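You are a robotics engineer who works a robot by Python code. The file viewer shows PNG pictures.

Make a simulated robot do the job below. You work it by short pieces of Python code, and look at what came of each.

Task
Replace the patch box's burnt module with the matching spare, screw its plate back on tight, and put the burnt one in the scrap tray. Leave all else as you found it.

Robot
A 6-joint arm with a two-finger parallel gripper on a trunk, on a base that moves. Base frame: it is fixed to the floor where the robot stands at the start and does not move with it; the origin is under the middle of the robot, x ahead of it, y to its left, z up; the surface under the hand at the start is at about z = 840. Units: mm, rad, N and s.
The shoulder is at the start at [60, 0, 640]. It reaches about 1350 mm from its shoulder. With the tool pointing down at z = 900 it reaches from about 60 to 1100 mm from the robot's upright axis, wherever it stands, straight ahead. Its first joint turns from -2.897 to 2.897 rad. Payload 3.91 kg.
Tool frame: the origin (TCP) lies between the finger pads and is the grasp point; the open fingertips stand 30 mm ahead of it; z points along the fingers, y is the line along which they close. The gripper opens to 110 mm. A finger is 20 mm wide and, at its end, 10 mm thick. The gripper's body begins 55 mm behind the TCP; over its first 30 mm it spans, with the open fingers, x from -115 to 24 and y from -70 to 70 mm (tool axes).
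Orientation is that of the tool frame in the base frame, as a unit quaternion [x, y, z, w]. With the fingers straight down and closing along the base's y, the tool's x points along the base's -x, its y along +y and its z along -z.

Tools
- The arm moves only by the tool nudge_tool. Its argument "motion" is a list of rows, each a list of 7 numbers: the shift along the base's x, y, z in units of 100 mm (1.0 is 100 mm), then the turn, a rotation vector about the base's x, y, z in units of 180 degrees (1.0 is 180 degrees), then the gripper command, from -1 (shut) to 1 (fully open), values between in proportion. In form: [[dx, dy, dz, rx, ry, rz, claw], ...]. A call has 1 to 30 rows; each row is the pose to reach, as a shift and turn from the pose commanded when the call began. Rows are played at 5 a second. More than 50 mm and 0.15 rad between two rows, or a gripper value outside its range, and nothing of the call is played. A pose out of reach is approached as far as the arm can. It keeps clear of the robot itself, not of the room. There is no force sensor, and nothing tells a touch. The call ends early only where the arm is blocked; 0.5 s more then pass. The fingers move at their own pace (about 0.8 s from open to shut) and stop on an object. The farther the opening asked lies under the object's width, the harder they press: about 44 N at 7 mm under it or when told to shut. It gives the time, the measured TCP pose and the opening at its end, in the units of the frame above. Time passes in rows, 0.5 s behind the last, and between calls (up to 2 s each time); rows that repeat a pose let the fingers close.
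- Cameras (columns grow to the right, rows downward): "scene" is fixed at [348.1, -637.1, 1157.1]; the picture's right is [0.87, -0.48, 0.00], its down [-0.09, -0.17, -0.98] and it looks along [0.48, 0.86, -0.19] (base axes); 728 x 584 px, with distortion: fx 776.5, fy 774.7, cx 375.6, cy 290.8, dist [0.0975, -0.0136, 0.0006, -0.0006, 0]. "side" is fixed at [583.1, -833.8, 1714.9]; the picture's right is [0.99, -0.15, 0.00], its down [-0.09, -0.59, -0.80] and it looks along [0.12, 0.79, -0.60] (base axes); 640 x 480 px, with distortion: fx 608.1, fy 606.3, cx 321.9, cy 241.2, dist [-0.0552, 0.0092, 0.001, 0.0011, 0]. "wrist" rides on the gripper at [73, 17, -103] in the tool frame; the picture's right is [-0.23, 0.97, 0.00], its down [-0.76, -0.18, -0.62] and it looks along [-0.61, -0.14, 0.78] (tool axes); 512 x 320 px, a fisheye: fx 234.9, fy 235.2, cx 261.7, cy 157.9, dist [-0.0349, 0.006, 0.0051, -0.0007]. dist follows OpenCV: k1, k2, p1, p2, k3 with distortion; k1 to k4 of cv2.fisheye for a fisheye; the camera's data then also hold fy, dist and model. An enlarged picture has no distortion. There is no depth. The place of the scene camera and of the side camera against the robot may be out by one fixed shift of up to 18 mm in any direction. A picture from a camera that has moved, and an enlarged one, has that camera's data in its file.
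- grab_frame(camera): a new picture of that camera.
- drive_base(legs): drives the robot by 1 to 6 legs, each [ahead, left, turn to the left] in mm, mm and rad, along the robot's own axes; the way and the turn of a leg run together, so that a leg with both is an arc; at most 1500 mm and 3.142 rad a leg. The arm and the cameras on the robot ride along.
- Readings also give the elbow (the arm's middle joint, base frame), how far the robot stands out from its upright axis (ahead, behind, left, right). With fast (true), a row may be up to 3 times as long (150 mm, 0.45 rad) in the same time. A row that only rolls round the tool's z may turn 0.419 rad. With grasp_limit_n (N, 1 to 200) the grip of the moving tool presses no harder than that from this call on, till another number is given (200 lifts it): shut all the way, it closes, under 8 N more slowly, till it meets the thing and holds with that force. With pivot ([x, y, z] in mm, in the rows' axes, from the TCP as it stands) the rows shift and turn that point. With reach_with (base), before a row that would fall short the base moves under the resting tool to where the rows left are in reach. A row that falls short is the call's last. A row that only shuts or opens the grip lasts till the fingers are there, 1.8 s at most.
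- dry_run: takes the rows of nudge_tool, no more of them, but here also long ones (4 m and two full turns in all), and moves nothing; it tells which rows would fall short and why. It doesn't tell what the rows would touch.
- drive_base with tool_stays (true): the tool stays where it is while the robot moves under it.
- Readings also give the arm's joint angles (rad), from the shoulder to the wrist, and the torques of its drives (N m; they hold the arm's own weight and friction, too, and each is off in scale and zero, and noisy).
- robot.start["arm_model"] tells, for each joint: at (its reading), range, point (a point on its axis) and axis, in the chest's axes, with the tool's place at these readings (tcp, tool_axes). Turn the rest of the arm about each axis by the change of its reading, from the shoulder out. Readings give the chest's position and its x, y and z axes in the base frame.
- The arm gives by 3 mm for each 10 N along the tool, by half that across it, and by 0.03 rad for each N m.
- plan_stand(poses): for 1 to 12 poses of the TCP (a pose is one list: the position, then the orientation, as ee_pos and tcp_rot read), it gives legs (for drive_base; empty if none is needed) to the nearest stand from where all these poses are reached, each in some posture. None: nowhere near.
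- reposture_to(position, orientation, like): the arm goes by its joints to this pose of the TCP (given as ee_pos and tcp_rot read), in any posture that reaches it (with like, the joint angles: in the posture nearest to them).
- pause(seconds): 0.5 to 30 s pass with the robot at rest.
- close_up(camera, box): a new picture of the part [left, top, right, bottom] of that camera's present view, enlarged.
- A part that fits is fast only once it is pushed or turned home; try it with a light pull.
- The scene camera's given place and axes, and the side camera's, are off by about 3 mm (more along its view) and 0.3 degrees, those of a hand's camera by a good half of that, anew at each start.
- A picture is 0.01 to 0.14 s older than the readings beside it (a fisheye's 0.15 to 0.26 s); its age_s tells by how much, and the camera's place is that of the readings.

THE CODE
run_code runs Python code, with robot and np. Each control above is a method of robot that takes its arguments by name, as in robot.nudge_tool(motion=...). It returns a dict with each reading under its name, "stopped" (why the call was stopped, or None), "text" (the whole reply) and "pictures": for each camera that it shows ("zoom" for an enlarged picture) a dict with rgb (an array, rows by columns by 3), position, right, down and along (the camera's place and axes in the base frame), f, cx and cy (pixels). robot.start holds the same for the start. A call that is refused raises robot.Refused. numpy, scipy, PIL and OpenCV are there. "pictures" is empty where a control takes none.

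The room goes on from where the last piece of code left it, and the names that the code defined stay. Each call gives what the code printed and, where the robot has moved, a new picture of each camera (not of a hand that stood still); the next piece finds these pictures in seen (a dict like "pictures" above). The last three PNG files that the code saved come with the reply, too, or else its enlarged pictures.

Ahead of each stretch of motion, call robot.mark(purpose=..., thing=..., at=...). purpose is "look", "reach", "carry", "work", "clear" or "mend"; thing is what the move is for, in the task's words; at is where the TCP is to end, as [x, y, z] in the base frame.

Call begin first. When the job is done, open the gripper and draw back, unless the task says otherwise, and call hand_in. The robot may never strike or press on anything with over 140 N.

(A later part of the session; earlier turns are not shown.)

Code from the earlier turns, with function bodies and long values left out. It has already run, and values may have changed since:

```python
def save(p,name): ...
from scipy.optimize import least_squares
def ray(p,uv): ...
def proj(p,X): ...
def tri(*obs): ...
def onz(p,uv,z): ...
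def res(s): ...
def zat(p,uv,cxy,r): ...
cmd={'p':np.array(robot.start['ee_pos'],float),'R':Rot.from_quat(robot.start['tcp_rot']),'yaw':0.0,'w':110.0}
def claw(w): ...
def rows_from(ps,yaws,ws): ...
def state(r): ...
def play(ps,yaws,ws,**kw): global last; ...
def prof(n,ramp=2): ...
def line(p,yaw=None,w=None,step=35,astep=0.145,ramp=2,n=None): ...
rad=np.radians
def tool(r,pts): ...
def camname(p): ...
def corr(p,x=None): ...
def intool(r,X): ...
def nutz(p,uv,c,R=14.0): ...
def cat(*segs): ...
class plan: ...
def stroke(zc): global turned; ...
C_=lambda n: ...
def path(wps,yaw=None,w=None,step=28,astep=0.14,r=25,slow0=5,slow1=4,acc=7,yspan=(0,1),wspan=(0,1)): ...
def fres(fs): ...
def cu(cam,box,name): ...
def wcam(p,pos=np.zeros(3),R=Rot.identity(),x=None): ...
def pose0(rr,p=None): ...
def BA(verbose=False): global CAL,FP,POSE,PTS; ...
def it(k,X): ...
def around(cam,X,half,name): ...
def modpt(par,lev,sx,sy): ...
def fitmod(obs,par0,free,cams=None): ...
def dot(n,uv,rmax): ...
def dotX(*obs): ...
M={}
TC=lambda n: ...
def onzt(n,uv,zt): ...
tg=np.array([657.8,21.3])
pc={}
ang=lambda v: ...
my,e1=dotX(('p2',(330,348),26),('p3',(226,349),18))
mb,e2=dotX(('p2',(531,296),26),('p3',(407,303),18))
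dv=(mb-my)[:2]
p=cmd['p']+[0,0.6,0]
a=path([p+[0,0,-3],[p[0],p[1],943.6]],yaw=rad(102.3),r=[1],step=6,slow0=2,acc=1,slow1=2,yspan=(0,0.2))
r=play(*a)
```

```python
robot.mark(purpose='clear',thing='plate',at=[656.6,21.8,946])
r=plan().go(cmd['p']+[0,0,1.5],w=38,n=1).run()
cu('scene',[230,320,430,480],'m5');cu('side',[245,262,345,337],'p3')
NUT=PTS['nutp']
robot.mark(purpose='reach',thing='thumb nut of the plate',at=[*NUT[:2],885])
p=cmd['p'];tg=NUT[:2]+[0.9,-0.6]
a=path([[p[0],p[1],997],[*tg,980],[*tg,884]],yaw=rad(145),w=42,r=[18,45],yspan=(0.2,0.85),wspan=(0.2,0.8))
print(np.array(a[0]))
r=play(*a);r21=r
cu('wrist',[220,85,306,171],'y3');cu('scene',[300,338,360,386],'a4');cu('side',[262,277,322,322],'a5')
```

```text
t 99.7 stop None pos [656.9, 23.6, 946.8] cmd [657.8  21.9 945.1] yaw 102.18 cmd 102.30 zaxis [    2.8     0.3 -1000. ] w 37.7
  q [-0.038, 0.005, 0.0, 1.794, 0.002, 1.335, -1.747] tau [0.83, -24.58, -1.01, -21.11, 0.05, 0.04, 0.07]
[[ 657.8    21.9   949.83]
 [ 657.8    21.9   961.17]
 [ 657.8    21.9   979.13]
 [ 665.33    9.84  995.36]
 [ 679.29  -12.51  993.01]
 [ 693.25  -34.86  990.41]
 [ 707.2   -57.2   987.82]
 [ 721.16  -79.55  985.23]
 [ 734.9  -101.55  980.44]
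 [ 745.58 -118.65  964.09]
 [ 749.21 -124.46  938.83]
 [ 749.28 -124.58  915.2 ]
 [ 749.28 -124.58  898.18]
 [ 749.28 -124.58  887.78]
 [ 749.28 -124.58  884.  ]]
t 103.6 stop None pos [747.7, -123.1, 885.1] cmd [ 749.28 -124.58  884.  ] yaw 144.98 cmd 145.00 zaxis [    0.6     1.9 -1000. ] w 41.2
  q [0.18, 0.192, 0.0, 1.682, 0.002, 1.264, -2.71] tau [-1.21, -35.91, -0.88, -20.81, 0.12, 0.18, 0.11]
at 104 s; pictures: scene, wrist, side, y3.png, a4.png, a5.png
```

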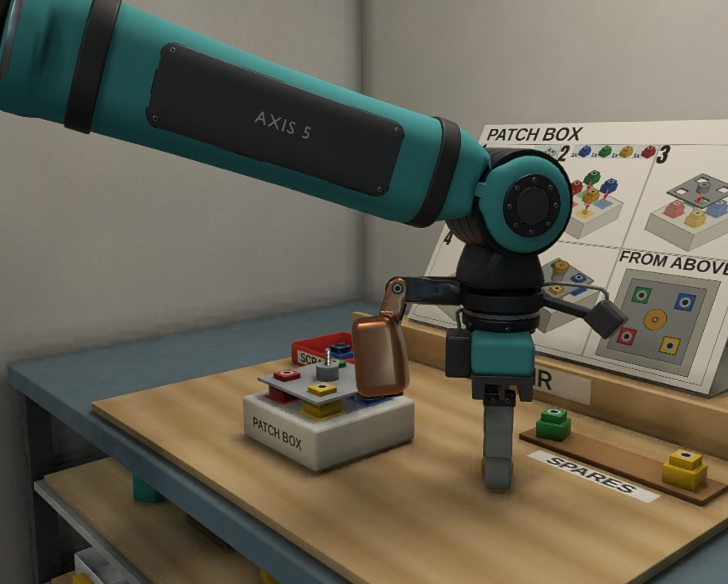

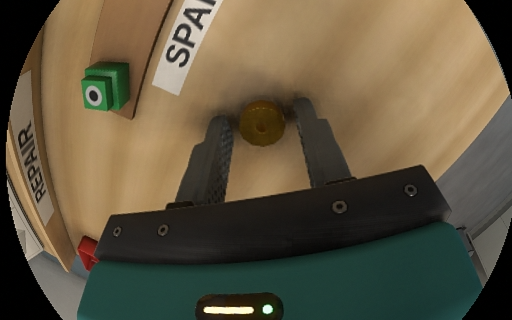

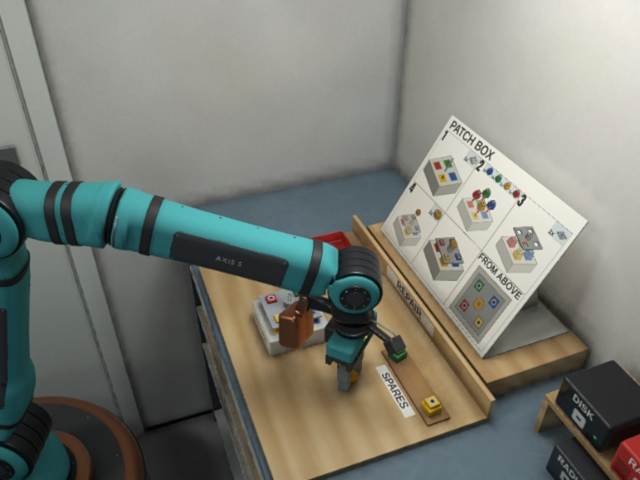

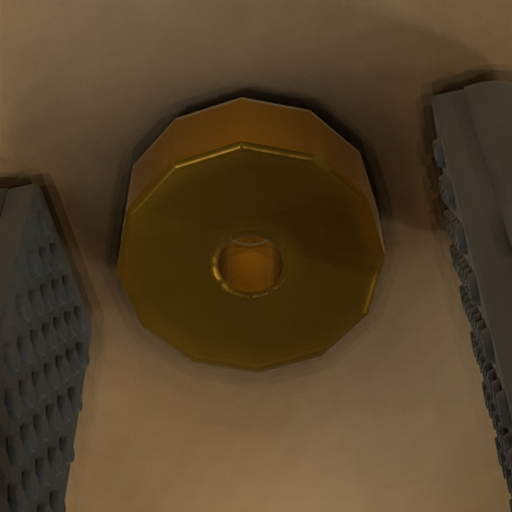

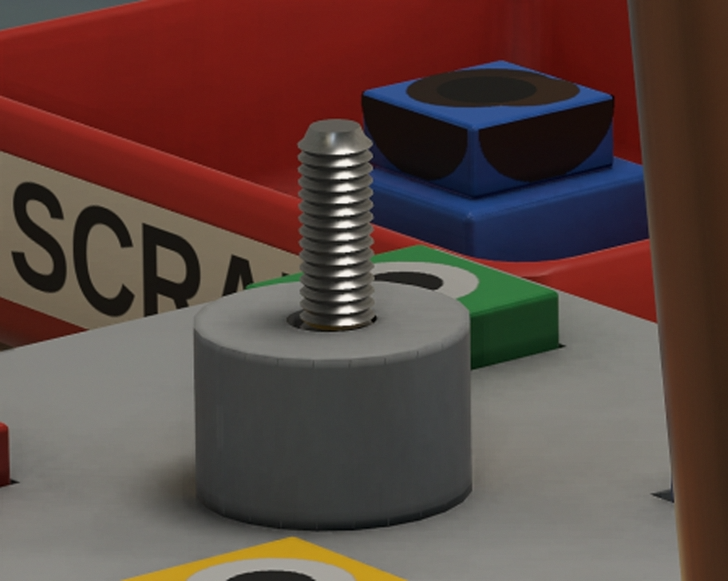

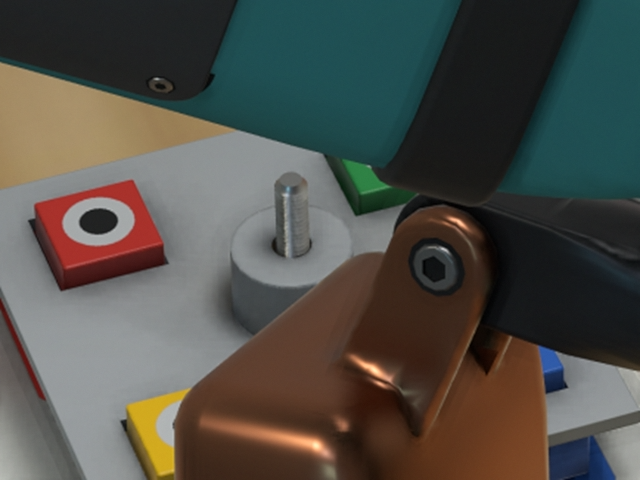

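```python
STUD3,e=tri((C_('a4'),(334,127)),(C_('a5'),(290,179)));print(STUD3,e)
def fitnut(n,pts,cam=None,z0=19.5):
    p=TC(n)
    def f(v):
        Q=np.array([onzt(n,uv,v[2]) for uv in pts]);d=Q[:,:2]-v[:2];return np.hypot(*d.T)-13.85
    s=least_squares(f,[0,0,z0]);Q=np.array([onzt(n,uv,s.x[2]) for uv in pts])[:,:2]-s.x[:2]
    print('nut in tool',s.x,'vertex angles',np.degrees(np.arctan2(Q[:,1],Q[:,0]))%30,'rms %.2f'%np.sqrt(np.mean(s.fun**2)));return s.x
fitnut('y3',[(242,144),(313,155),(367,198),(385,257),(368,313),(323,354),(260,371),(195,361),(143,324),(118,269),(127,211),(174,165)])
print(onzt('y3',(249,265),19.4),onzt('y3',(249,265),20.4))
```

```text
[656.52  21.76 942.76] [0.07 0.07]
nut in tool [ 0.78 -0.05 18.65] vertex angles [ 9.45  9.22  9.72  9.77  9.23  8.78  9.27  9.92 10.7  10.99  9.78  9.43] rms 0.10
[ 0.3  -0.42 19.4 ] [-0.29 -0.56 20.4 ]
at 104 s; pictures: none, as the robot has not moved
```

```python
r=plan().go(yaw=rad(150),w=36,n=1).grip(0).run()
robot.mark(purpose='carry',thing='thumb nut of the plate',at=[*STUD3[:2],979])
p=cmd['p'];tg=STUD3[:2]+[1.1,-0.4]
a=path([[p[0],p[1],992],[*tg,994],[*tg,978]],yaw=rad(168),r=[45,10],yspan=(0.45,0.9))
print(np.array(a[0]),robot.dry_run(motion=rows_from(*a))['text'])
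r=play(*a);r22=r
cu('wrist',[230,95,296,161],'y3');cu('scene',[300,326,360,374],'y1');cu('side',[270,276,310,306],'y2')
```

```text
t 104.3 stop None pos [748.0, -123.1, 886.2] cmd [ 749.28 -124.58  884.  ] yaw 149.87 cmd 150.00 zaxis [   -0.9     4.4 -1000. ] w 27.0
  q [0.178, 0.192, 0.0, 1.681, 0.003, 1.267, -2.796] tau [0.45, -36.56, -0.23, -20.71, -0.05, 0.03, 0.21]
[[ 749.28 -124.58  888.79]
 [ 749.28 -124.58  900.28]
 [ 749.28 -124.58  918.47]
 [ 749.28 -124.58  943.37]
 [ 747.18 -121.23  969.68]
 [ 737.43 -105.7   988.27]
 [ 723.46  -83.46  992.56]
 [ 709.2   -60.76  992.87]
 [ 694.94  -38.06  993.19]
 [ 680.68  -15.35  993.5 ]
 [ 667.95    4.92  993.77]
 [ 659.06   19.07  991.65]
 [ 657.62   21.36  981.83]
 [ 657.62   21.36  978.  ]] every row is in reach
t 107.7 stop None pos [656.2, 22.6, 979.9] cmd [657.62  21.36 978.  ] yaw 168.18 cmd 168.00 zaxis [   -2.      0.2 -1000. ] w 27.0
  q [-0.037, 0.0, 0.0, 1.737, 0.0, 1.403, -2.897] tau [-0.02, -24.87, -1.19, -20.99, -0.13, 0.03, 0.15]
at 108 s; pictures: scene, wrist, side, y3.png, y1.png, y2.png
```

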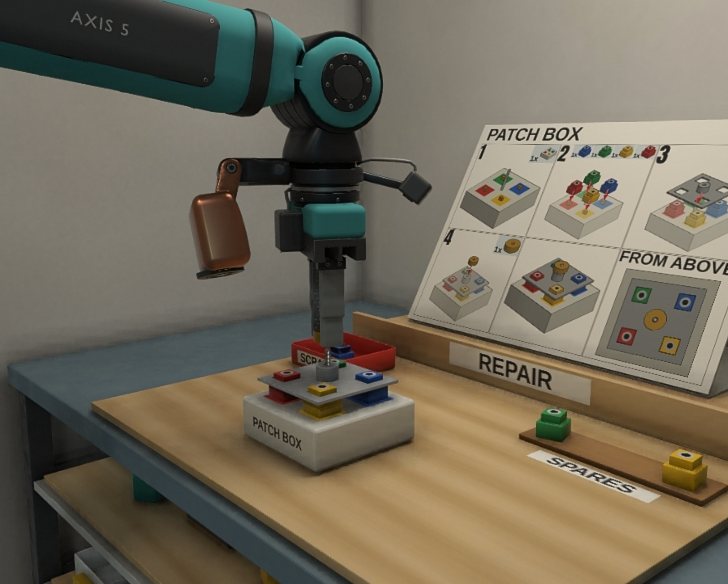

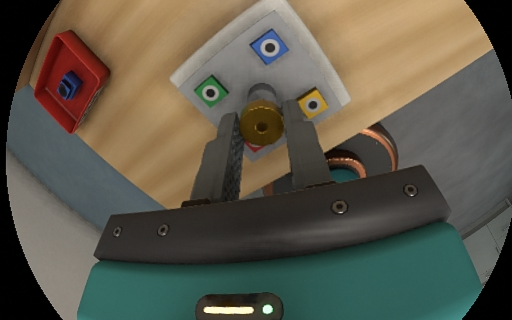

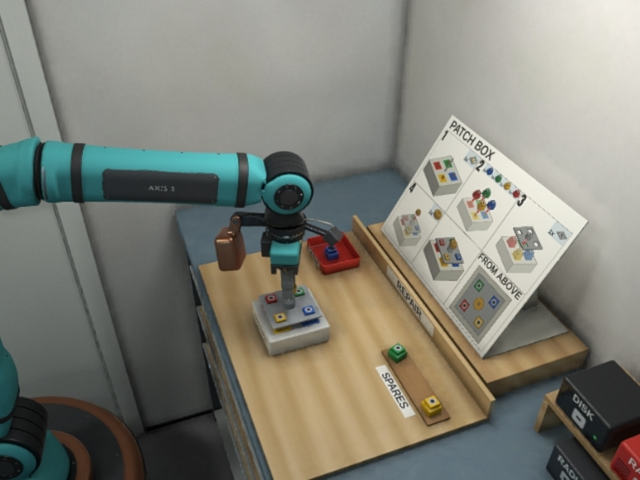

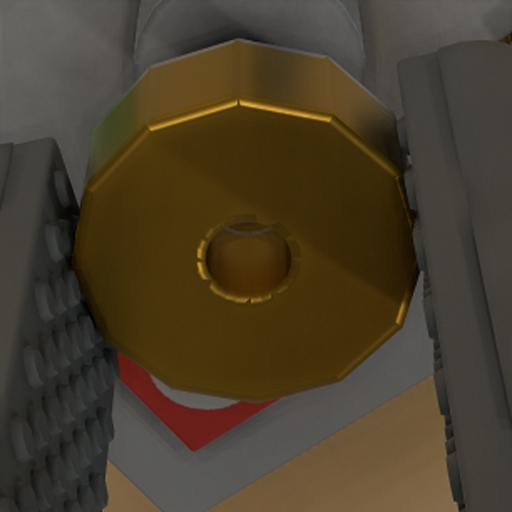

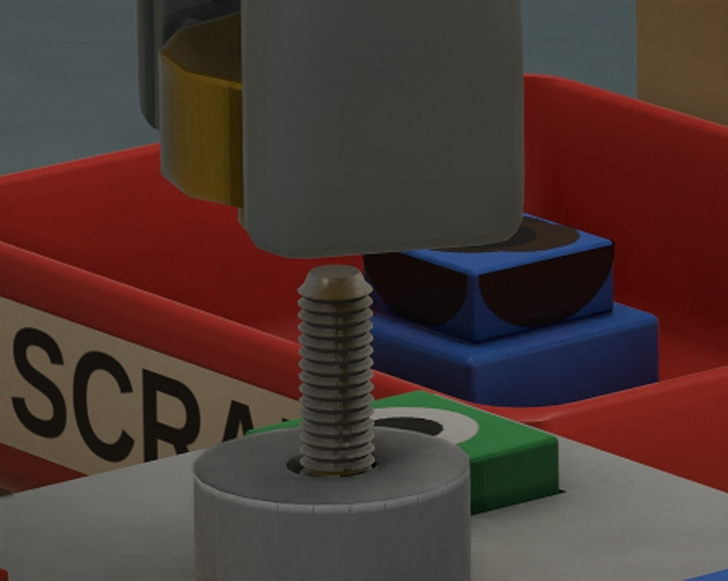

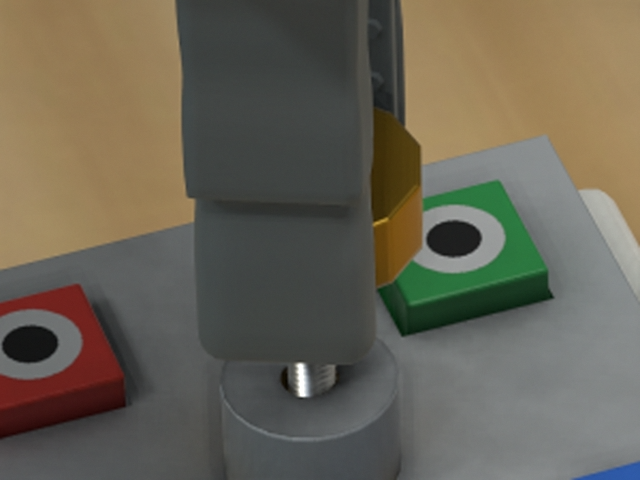

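```python
nt=fitnut('y3',[(239,101),(332,117),(401,172),(401,322),(337,377),(258,401),(176,388),(76,266),(91,189),(149,127)])
def nutfit(obs,x0):
    def f(v):
        o=[]
        for n,lev,uv in obs:
            a=np.radians(v[3]+30*np.arange(12));V=np.c_[v[0]+13.95*np.cos(a),v[1]+13.95*np.sin(a),np.full(12,v[2]-lev)]
            p=C_(n);E=proj(p,V)-uv;e=E[np.argmin((E**2).sum(1))];o+=list(e*((V[0]-p['position'])@p['along'])/p['f'])
        return np.array(o)
    s=least_squares(f,x0);print(s.x,'rms %.2f'%np.sqrt(np.mean(s.fun**2)));return s.x
nf=nutfit([('y1',0,(160,50)),('y1',0,(226,82)),('y1',10,(162,172)),('y1',10,(228,206)),('y1',0,(186,24)),('y2',0,(420,147)),('y2',0,(420,187)),('y2',0,(387,219)),('y2',10,(421,247)),('y2',10,(388,283))],[656.5,22,960,3])
print('nut-stud (fixed)',nf[:3]-STUD3)
cu('wrist',[180,20,340,180],'y4')
# box pose in the tool frame from the module dots
W={'grn':[-1,1],'blue':[1,1]}
dots={'grn':(210,92),'blue':(270,47),'yel':(313,104)}
wp=seen['wrist'] if 'wrist' in seen else None
Q={}
for k,uv in dots.items():
    o,d=ray(wcam(wp),uv);uvz=proj(TC('y4'),o+100*d);c=dot('y4',uvz,22);Q[k]=c
for zt in [60.5,61.5,62.5]:
    g,b,y=[onzt('y4',Q[k],zt) for k in ['grn','blue','yel']];print(zt,(g+y)/2,np.linalg.norm(g-y),np.linalg.norm(g-b),np.linalg.norm(y-b))
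```

```text
nut in tool [ 0.06 -0.32 20.4 ] vertex angles [10.14 10.01  9.71  8.97 10.56 10.2   9.39 10.74 10.57 10.16] rms 0.12
[658.    24.48 960.31   1.02] rms 0.34
nut-stud (fixed) [ 1.48  2.72 17.54]
60.5 [ 1.4   0.35 60.5 ] 78.37608976373565 55.413312979279524 55.433283618065666
61.5 [ 0.97  0.25 61.5 ] 78.86246677554209 55.757190323280774 55.77728489348076
62.5 [ 0.53  0.15 62.5 ] 79.3488437873485 56.101067667282024 56.12128616889585
at 108 s; pictures: y4.png
```

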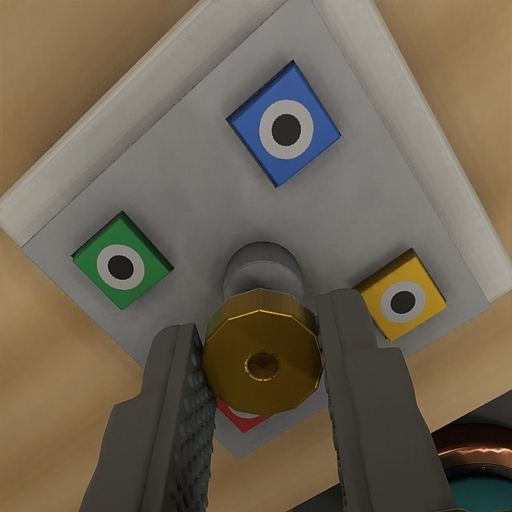

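```python
robot.mark(purpose='carry',thing='thumb nut of the plate',at=[*STUD3[:2],964.5])
p=cmd['p']+[0,-0.5,0]
a=path([p+[0,0,-2],[p[0],p[1],961.5]],r=[1],step=3.5,slow0=2,acc=1,slow1=2)
r=play(*a);r23=r
cu('wrist',[240,105,286,151],'m8');cu('scene',[300,338,360,386],'m4')
```

```text
t 109.8 stop None pos [655.2, 22.2, 964.2] cmd [657.62  20.86 961.5 ] yaw 168.18 cmd 168.00 zaxis [   -2.      0.2 -1000. ] w 27.0
  q [-0.037, 0.002, 0.0, 1.765, 0.0, 1.374, -2.899] tau [1.11, -25.77, 0.04, -20.57, -0.27, 0.07, 0.16]
at 110 s; pictures: scene, wrist, side, m8.png, m4.png
```

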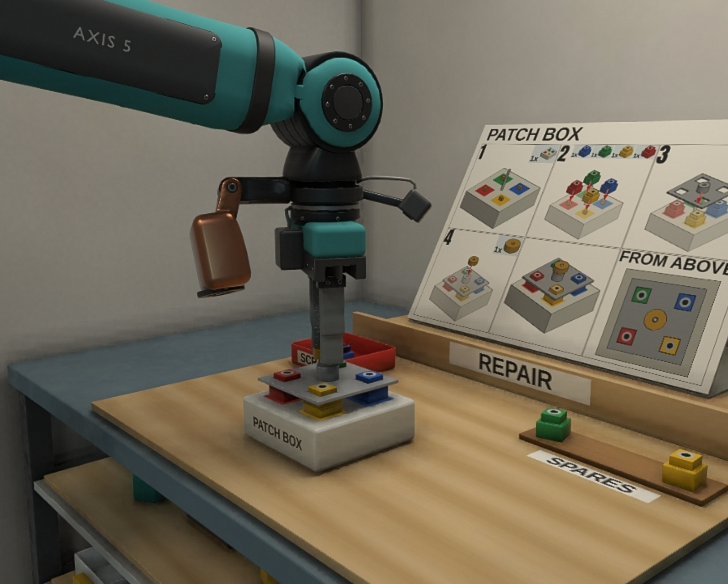

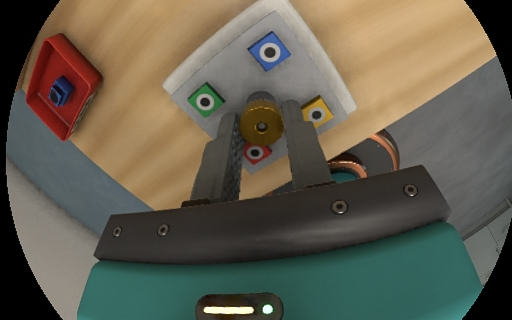

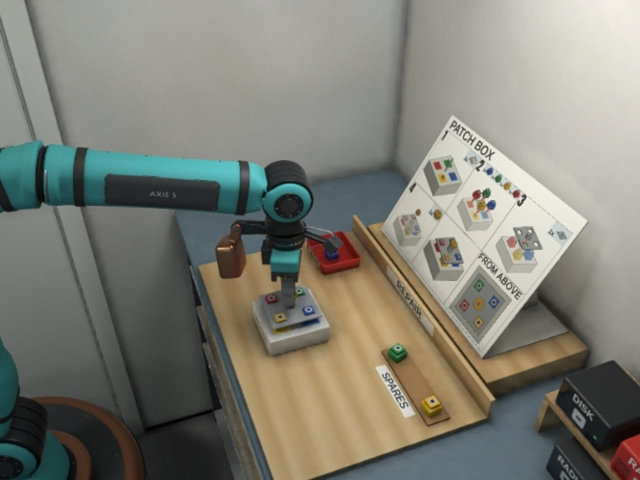

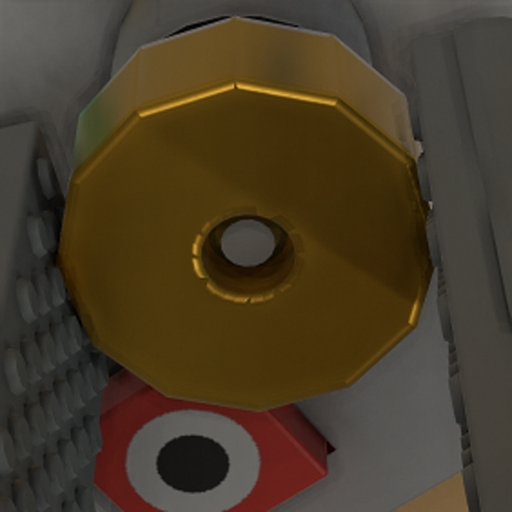

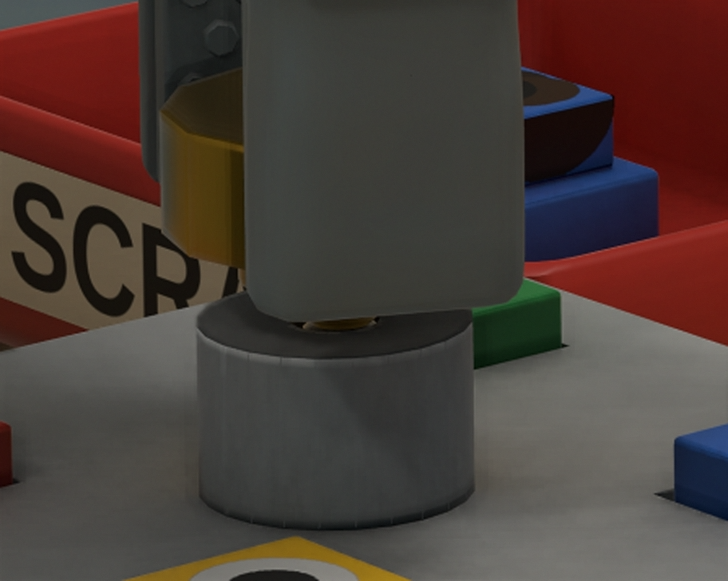

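```python
robot.mark(purpose='work',thing='thumb nut of the plate (screw tight)',at=[*STUD3[:2],960])
p=cmd['p'].copy()
r=plan().go(p+[0,0,-2.2],yaw=rad(164),n=1).go(yaw=rad(-162),astep=0.40).run()
cu('wrist',[240,105,286,151],'m8');cu('scene',[300,338,360,386],'m4');cu('scene',[230,320,430,480],'m5')
```

```text
t 114.2 stop None pos [656.8, 21.0, 963.2] cmd [657.62  20.86 959.3 ] yaw -162.05 cmd -162.00 zaxis [    0.     0. -1000.] w 26.9
  q [-0.035, 0.002, 0.0, 1.768, 0.002, 1.368, 2.862] tau [0.65, -22.91, -0.01, -16.51, -0.42, 0.44, 0.05]
at 114 s; pictures: scene, wrist, side, m8.png, m4.png, m5.png
```

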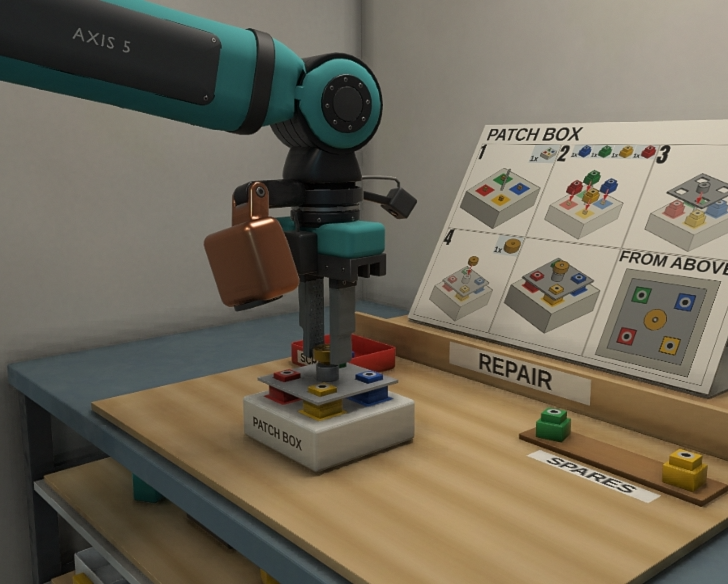

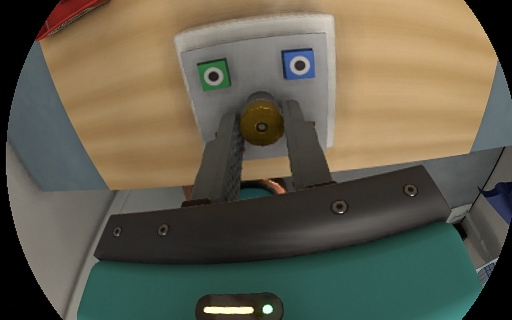

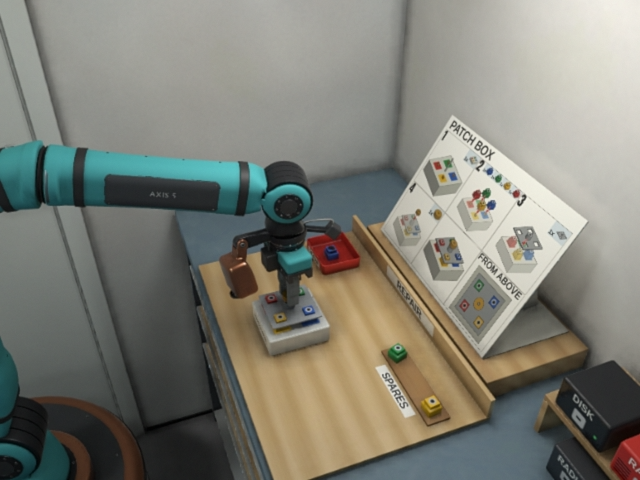

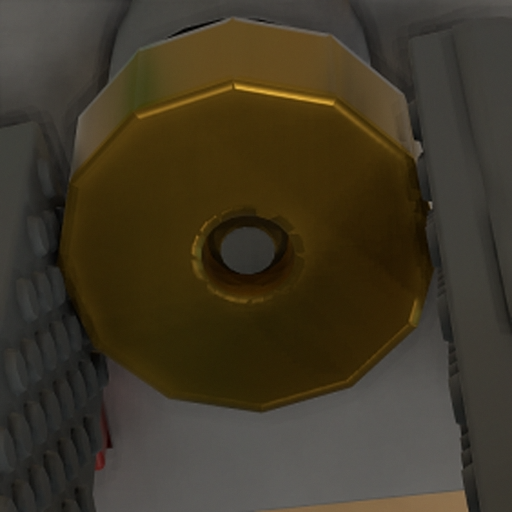

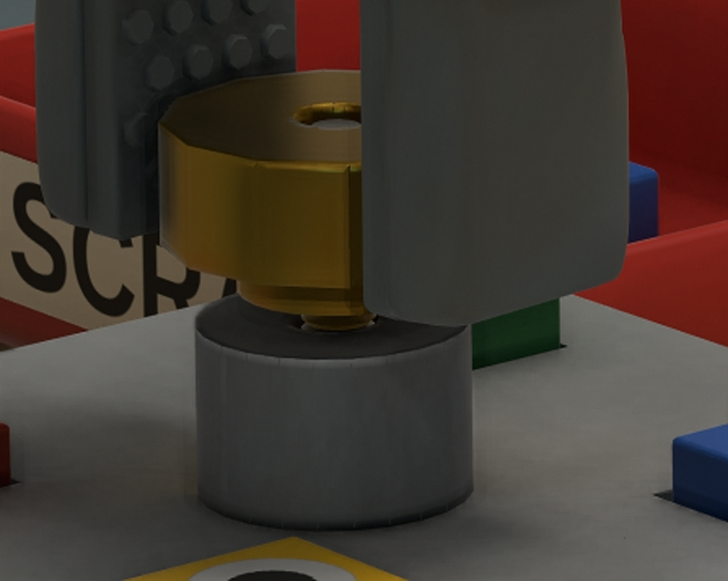

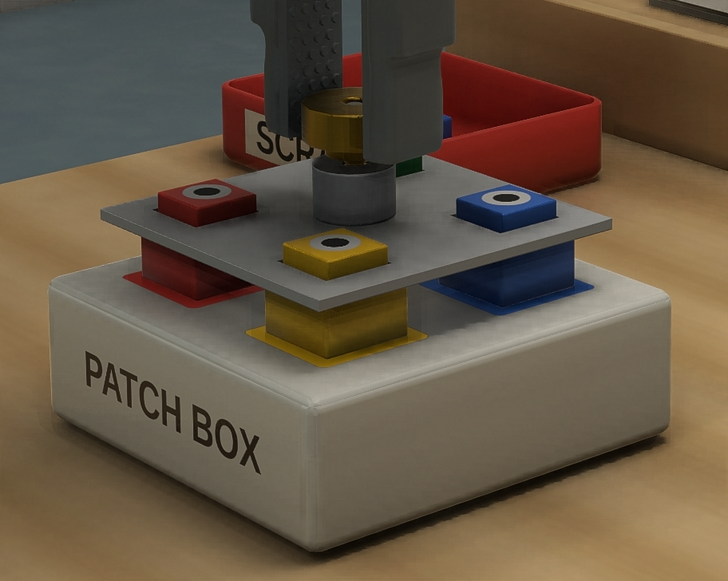

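```python
XY=[657.7,21.0]
def down_stroke(zc,end=-162,dz=-1.5):
    plan().go([*XY,zc],w=40,n=1).go(yaw=rad(168),astep=0.40,ramp=1).grip(0).run()
    return plan().go([*XY,zc+dz],yaw=rad(163),n=1).go(yaw=rad(end),astep=0.40,ramp=1).run()
r=down_stroke(960.6)
cu('scene',[300,338,360,386],'m4b')
r=down_stroke(959.8)
cu('scene',[300,338,360,386],'m4');cu('scene',[230,320,430,480],'m5')
```

```text
t 118.4 stop None pos [657.3, 21.3, 962.7] cmd [657.7  21.  960.6] yaw 168.07 cmd 168.00 zaxis [   -3.6     4.4 -1000. ] w 26.6
  q [-0.035, 0.003, 0.0, 1.766, 0.005, 1.372, -2.901] tau [-0.19, -25.22, -0.28, -20.1, -0.22, 0.4, 0.03]
t 122.4 stop None pos [656.5, 21.4, 962.3] cmd [657.7  21.  959.1] yaw -161.94 cmd -162.00 zaxis [   -1.7    -2.3 -1000. ] w 26.6
  q [-0.037, 0.003, 0.0, 1.768, 0.0, 1.37, 2.861] tau [1.29, -25.43, -0.75, -18.94, -0.36, 0.32, 0.2]
t 127.0 stop None pos [655.5, 22.3, 960.3] cmd [657.7  21.  959.8] yaw 168.29 cmd 168.00 zaxis [    0.4     4.  -1000. ] w 25.1
  q [-0.035, 0.002, 0.0, 1.77, 0.003, 1.365, -2.901] tau [0.38, -24.34, -0.67, -20.42, 0.22, -0.06, 0.08]
t 131.0 stop None pos [656.6, 21.3, 958.7] cmd [657.7  21.  958.3] yaw -161.83 cmd -162.00 zaxis [   -1.7    -2.3 -1000. ] w 25.1
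  q [-0.037, 0.003, 0.0, 1.772, -0.002, 1.367, 2.862] tau [-1.3, -24.66, -0.32, -20.87, 0.21, -0.24, 0.09]
at 131 s; pictures: scene, wrist, side, m4b.png, m4.png, m5.png
```

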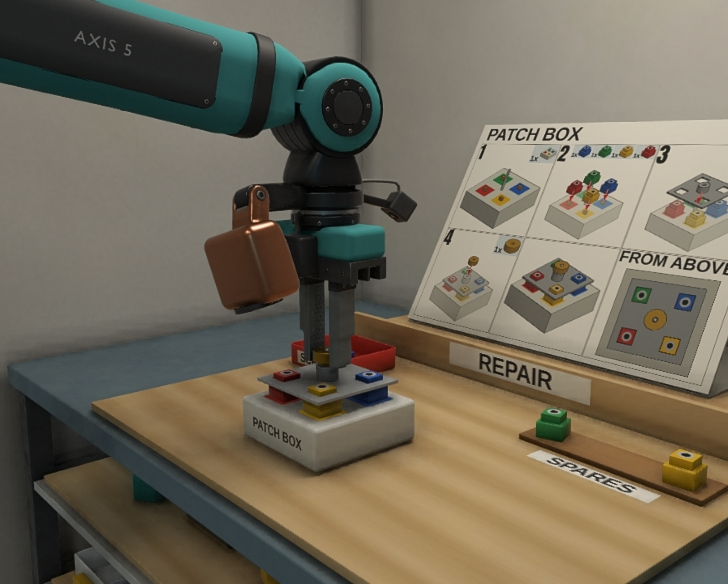

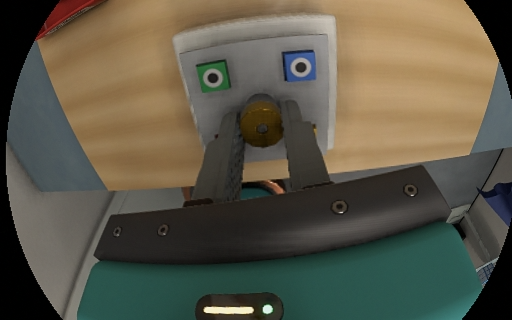

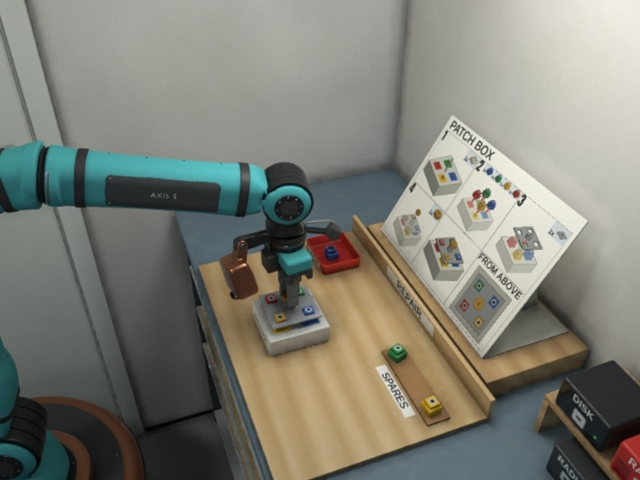

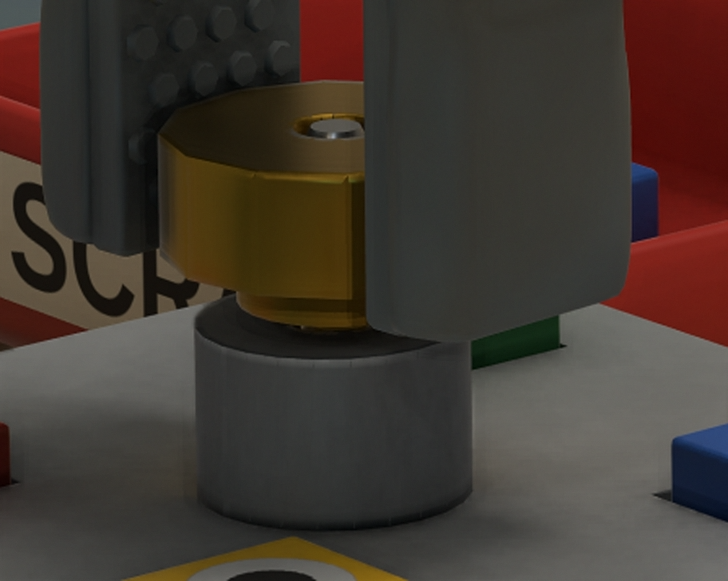

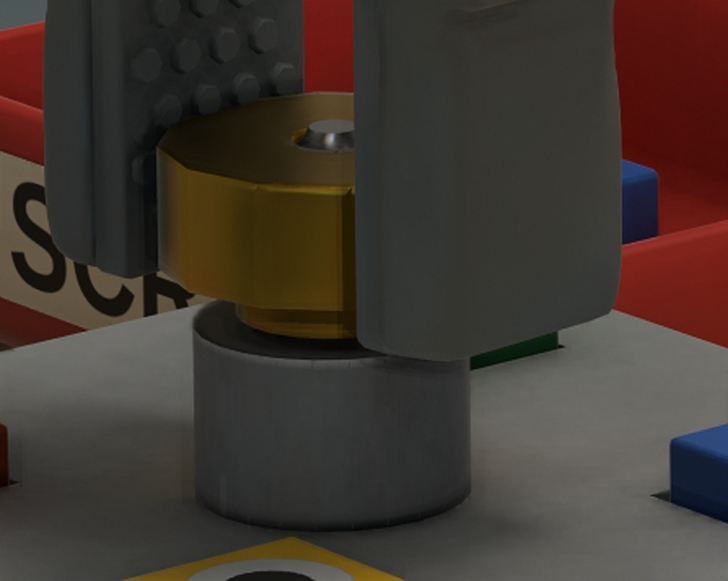

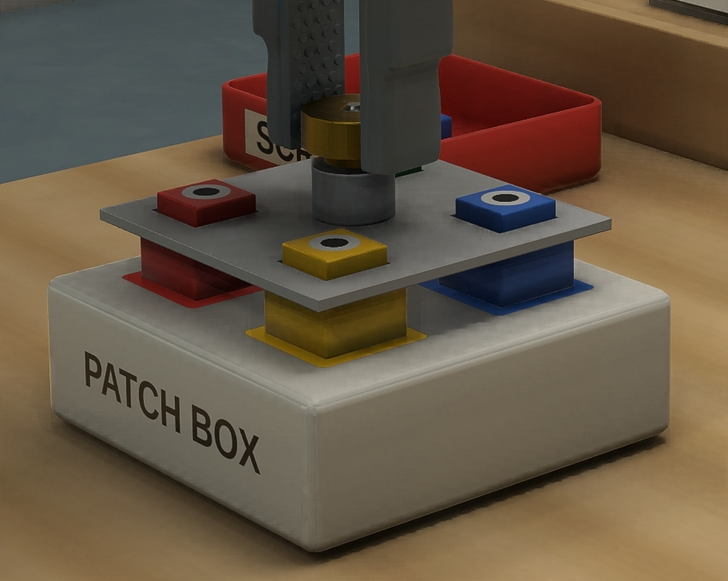

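```python
def boxyaw(tag=''):
    cu('scene',[230,320,430,480],'m5');p=C_('m5')
    out=[]
    for k,uv in [('red',(206,191)),('yel',(335,242)),('blue',(506,198))]:
        try: out.append(onz(p,dot('m5',uv,20),918.25))
        except Exception as ex: out.append(np.full(3,np.nan))
    print(tag,'box yaw %.2f'%(ang(out[2]-out[0])+45),'centre',((out[0]+out[2])/2)[:2])
    return ang(out[2]-out[0])+45
boxyaw('before')
zc=959.5
plan().go([*XY,zc],w=40,n=1).go(yaw=rad(171),astep=0.40,ramp=1).grip(0).run()
r=plan().go([*XY,zc-2.5],yaw=rad(166),n=1).go([*XY,zc-5],yaw=rad(158),n=1).go(yaw=rad(171-245),astep=0.40,ramp=2).run()
cu('wrist',[240,105,286,151],'m8');cu('scene',[300,338,360,386],'m4');boxyaw()
```

```text
before box yaw 11.99 centre [656.34  21.7 ]
t 135.3 stop None pos [656.8, 21.0, 960.9] cmd [657.7  21.  959.5] yaw 171.05 cmd 171.00 zaxis [    0.3     4.  -1000. ] w 26.8
  q [-0.035, 0.002, 0.0, 1.772, 0.003, 1.367, -2.951] tau [-0.54, -24.49, -0.43, -20.85, 0.07, -0.17, 0.18]
t 138.9 stop None pos [656.2, 20.8, 960.6] cmd [657.7  21.  954.5] yaw -73.90 cmd -74.00 zaxis [    4.8    -3.6 -1000. ] w 26.8
  q [-0.037, 0.003, 0.0, 1.772, -0.003, 1.361, 1.325] tau [-1.32, -20.32, -0.83, -14.56, 0.7, 0.4, 0.08]
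 box yaw 11.99 centre [656.22  21.12]
at 139 s; pictures: scene, wrist, side, m8.png, m4.png, m5.png
```

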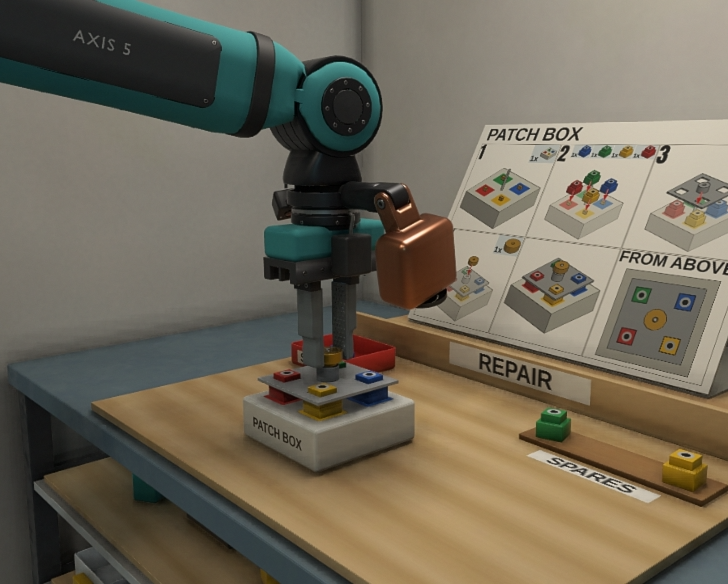

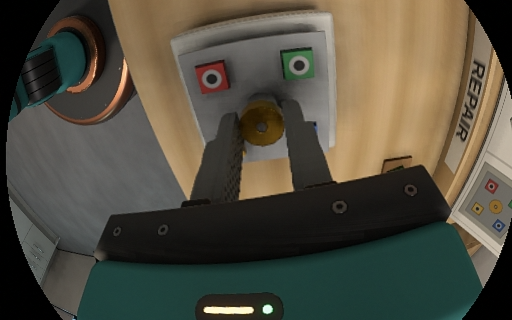

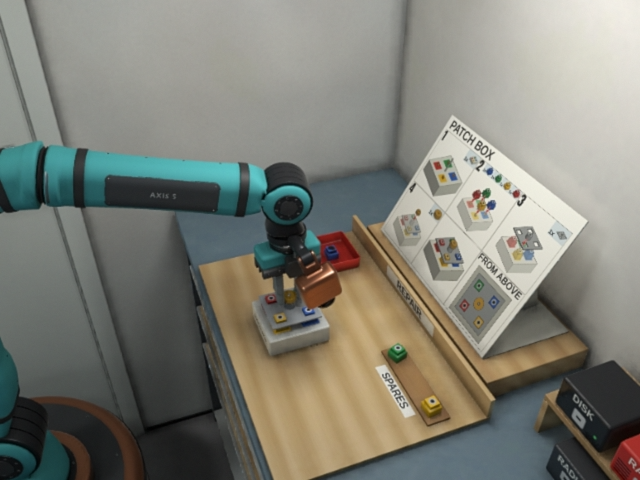

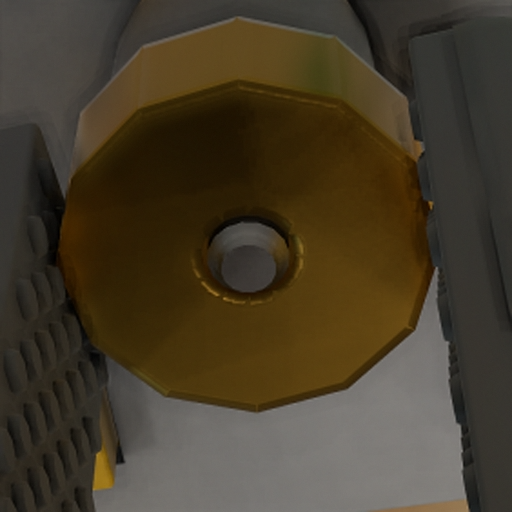

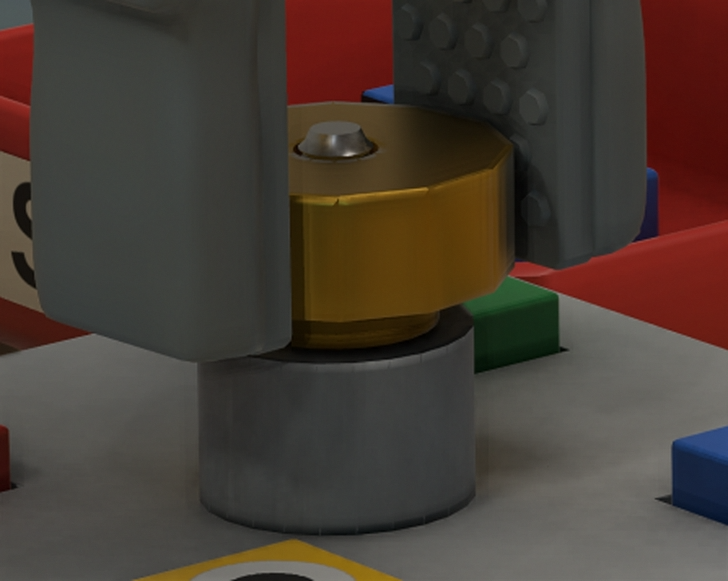

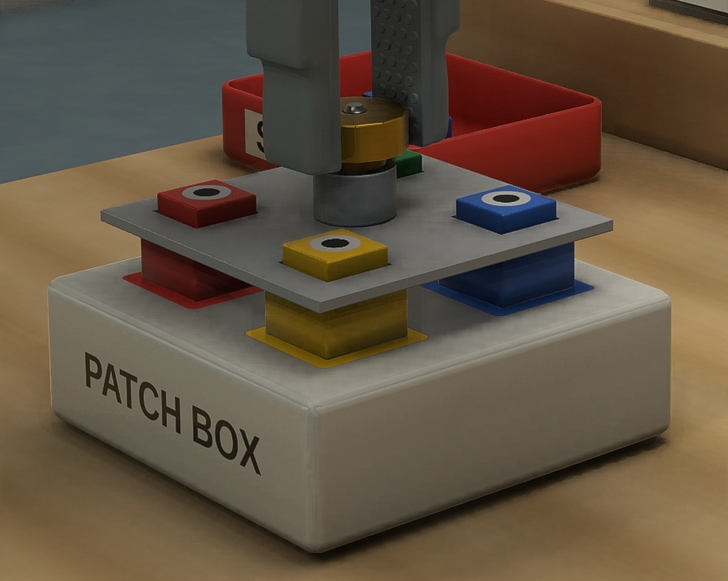

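```python
r=plan().go(yaw=rad(-74-60),astep=0.3,ramp=1).run()
by=boxyaw()
if abs(by-12)<0.7:
    r=plan().go(yaw=rad(-164),astep=0.2,ramp=1).run()
cu('wrist',[240,105,286,151],'m8');cu('scene',[300,338,360,386],'m4');boxyaw()
```

```text
t 140.5 stop None pos [657.2, 19.9, 960.5] cmd [657.7  21.  954.5] yaw -133.95 cmd -134.00 zaxis [   -1.3    -7.1 -1000. ] w 26.8
  q [-0.038, 0.005, 0.0, 1.77, -0.007, 1.367, 2.377] tau [-3.25, -17.82, -1.16, -16.28, 0.93, -0.67, 0.09]
 box yaw 12.00 centre [656.22  21.13]
t 141.7 stop None pos [657.0, 20.2, 960.4] cmd [657.7  21.  954.5] yaw -163.56 cmd -164.00 zaxis [   -3.4    -4.5 -1000. ] w 26.8
  q [-0.037, 0.005, 0.0, 1.77, -0.003, 1.367, 2.892] tau [0.87, -17.4, -0.35, -16.12, -0.2, -0.99, 0.02]
 box yaw 11.94 centre [656.22  21.18]
at 142 s; pictures: scene, wrist, side, m8.png, m4.png, m5.png
```

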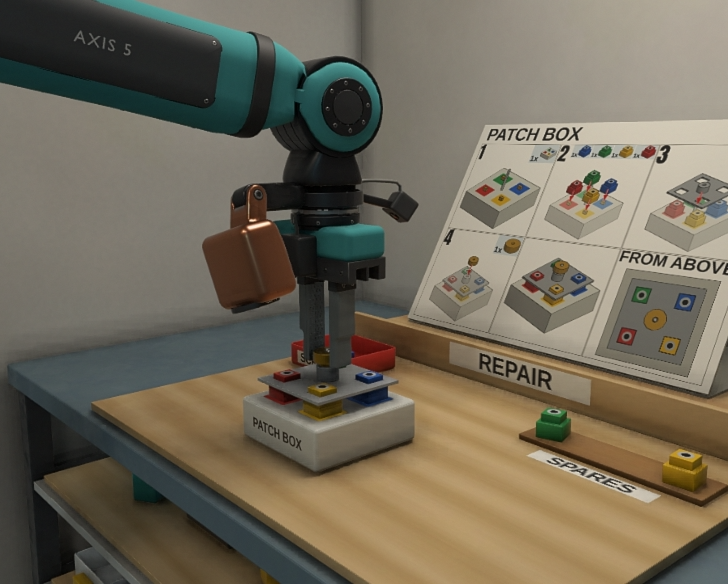

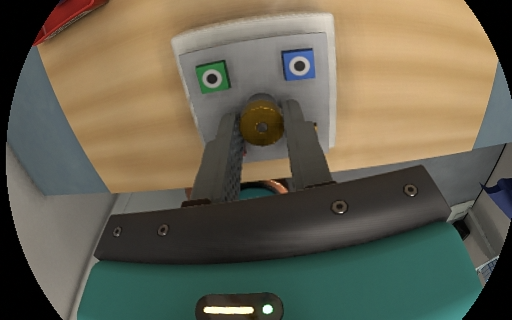

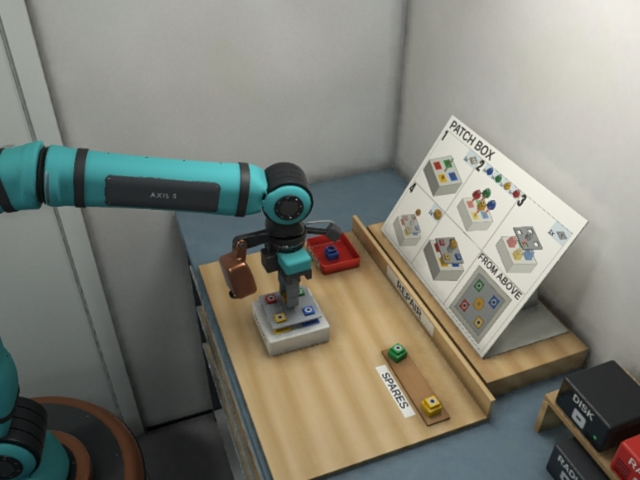

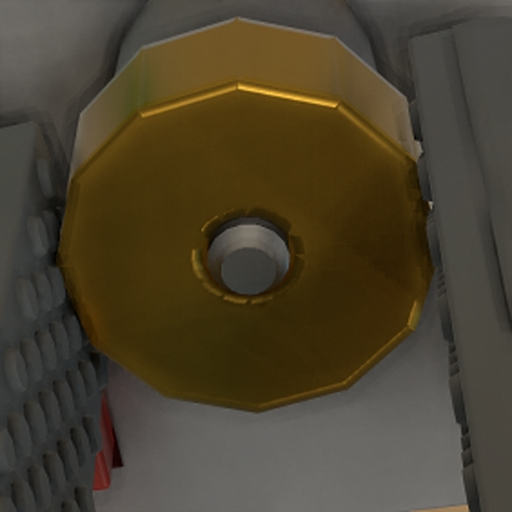

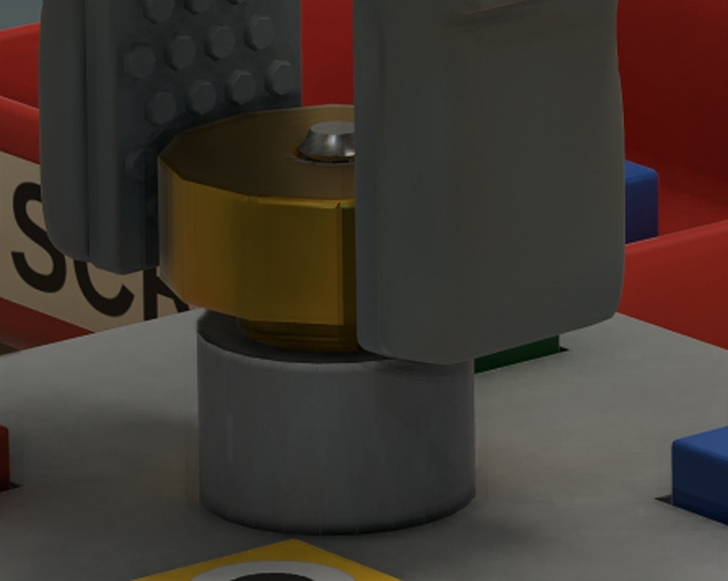

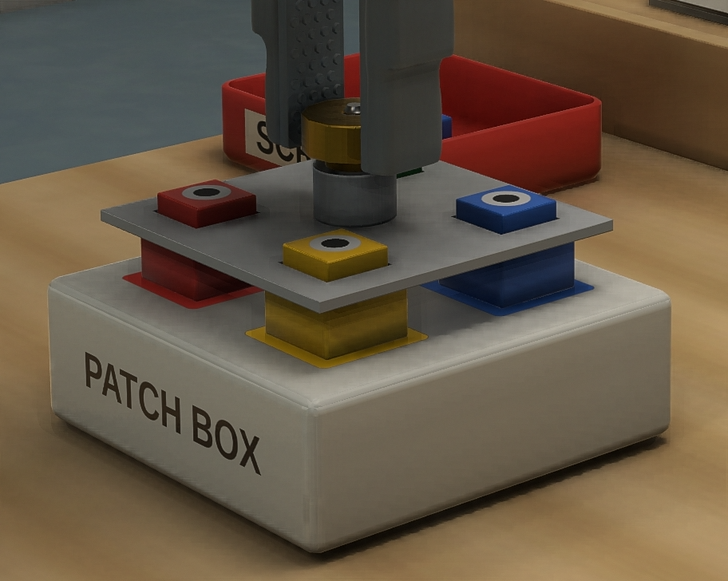

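```python
zc=959.3
plan().go([*XY,zc],w=40,n=1).go(yaw=rad(-68.5),astep=0.40,ramp=1).grip(0).run()
r=plan().go([*XY,zc-3],yaw=rad(-73),n=1).go([*XY,zc-6],yaw=rad(-81),n=1).go(yaw=rad(-93),astep=0.12,ramp=1).run()
by=boxyaw()
while abs(by-11.95)<0.6 and r['joint torques'][6]<0.45 and cmd['yaw']>rad(-150):
    r=plan().go(yaw=cmd['yaw']-rad(14),astep=0.13,ramp=1).run();by=boxyaw()
cu('wrist',[240,105,286,151],'m8');cu('scene',[300,338,360,386],'m4');boxyaw()
```

```text
t 144.1 stop None pos [656.7, 22.3, 960.5] cmd [657.7  21.  959.3] yaw -68.49 cmd -68.50 zaxis [   -1.1    -1.7 -1000. ] w 26.6
  q [-0.037, 0.003, 0.0, 1.77, -0.003, 1.367, 1.234] tau [-0.97, -26.35, -0.1, -21.79, 0.09, -0.31, 0.16]
t 145.5 stop None pos [656.7, 22.3, 960.4] cmd [657.7  21.  953.3] yaw -92.68 cmd -93.00 zaxis [   -2.8     0.1 -1000. ] w 26.6
  q [-0.037, 0.005, 0.0, 1.77, -0.003, 1.367, 1.656] tau [-0.34, -16.5, -1.03, -13.12, 0.31, -0.23, 0.1]
 box yaw 11.97 centre [656.18  21.11]
t 146.4 stop None pos [656.8, 22.3, 960.4] cmd [657.7  21.  953.3] yaw -106.83 cmd -107.00 zaxis [   -3.2    -2.4 -1000. ] w 26.6
  q [-0.037, 0.005, 0.0, 1.77, -0.002, 1.367, 1.902] tau [-0.82, -18.38, -0.68, -14.46, 0.26, -0.29, 0.14]
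 box yaw 11.96 centre [656.18  21.1 ]
t 147.3 stop None pos [656.8, 22.3, 960.3] cmd [657.7  21.  953.3] yaw -120.92 cmd -121.00 zaxis [   -0.8    -2.7 -1000. ] w 26.6
  q [-0.037, 0.005, 0.0, 1.77, -0.002, 1.365, 2.147] tau [0.78, -16.71, -0.62, -12.43, -0.27, 0.38, 0.24]
 box yaw 11.90 centre [656.16  21.08]
t 148.2 stop None pos [656.8, 22.3, 960.3] cmd [657.7  21.  953.3] yaw -134.97 cmd -135.00 zaxis [   -1.8    -0.8 -1000. ] w 26.6
  q [-0.037, 0.005, 0.0, 1.77, -0.002, 1.365, 2.389] tau [1.6, -18.01, -0.43, -13.62, -0.34, 0.44, 0.16]
 box yaw 11.87 centre [656.15  21.05]
t 149.1 stop None pos [656.8, 22.2, 960.2] cmd [657.7  21.  953.3] yaw -148.79 cmd -149.00 zaxis [    0.5    -1.9 -1000. ] w 26.6
  q [-0.037, 0.003, 0.0, 1.77, 0.0, 1.363, 2.634] tau [1.1, -16.75, -0.96, -12.75, -0.25, 0.42, 0.12]
 box yaw 11.83 centre [656.14  21.06]
t 150.0 stop None pos [656.8, 22.1, 960.1] cmd [657.7  21.  953.3] yaw -162.64 cmd -163.00 zaxis [    1.7     2.3 -1000. ] w 26.6
  q [-0.035, 0.005, 0.0, 1.77, 0.002, 1.365, 2.875] tau [1.85, -16.65, -0.67, -13.01, -0.1, 0.56, 0.21]
 box yaw 11.81 centre [656.13  21.04]
 box yaw 11.81 centre [656.13  21.04]
at 150 s; pictures: scene, wrist, side, m8.png, m4.png, m5.png
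```

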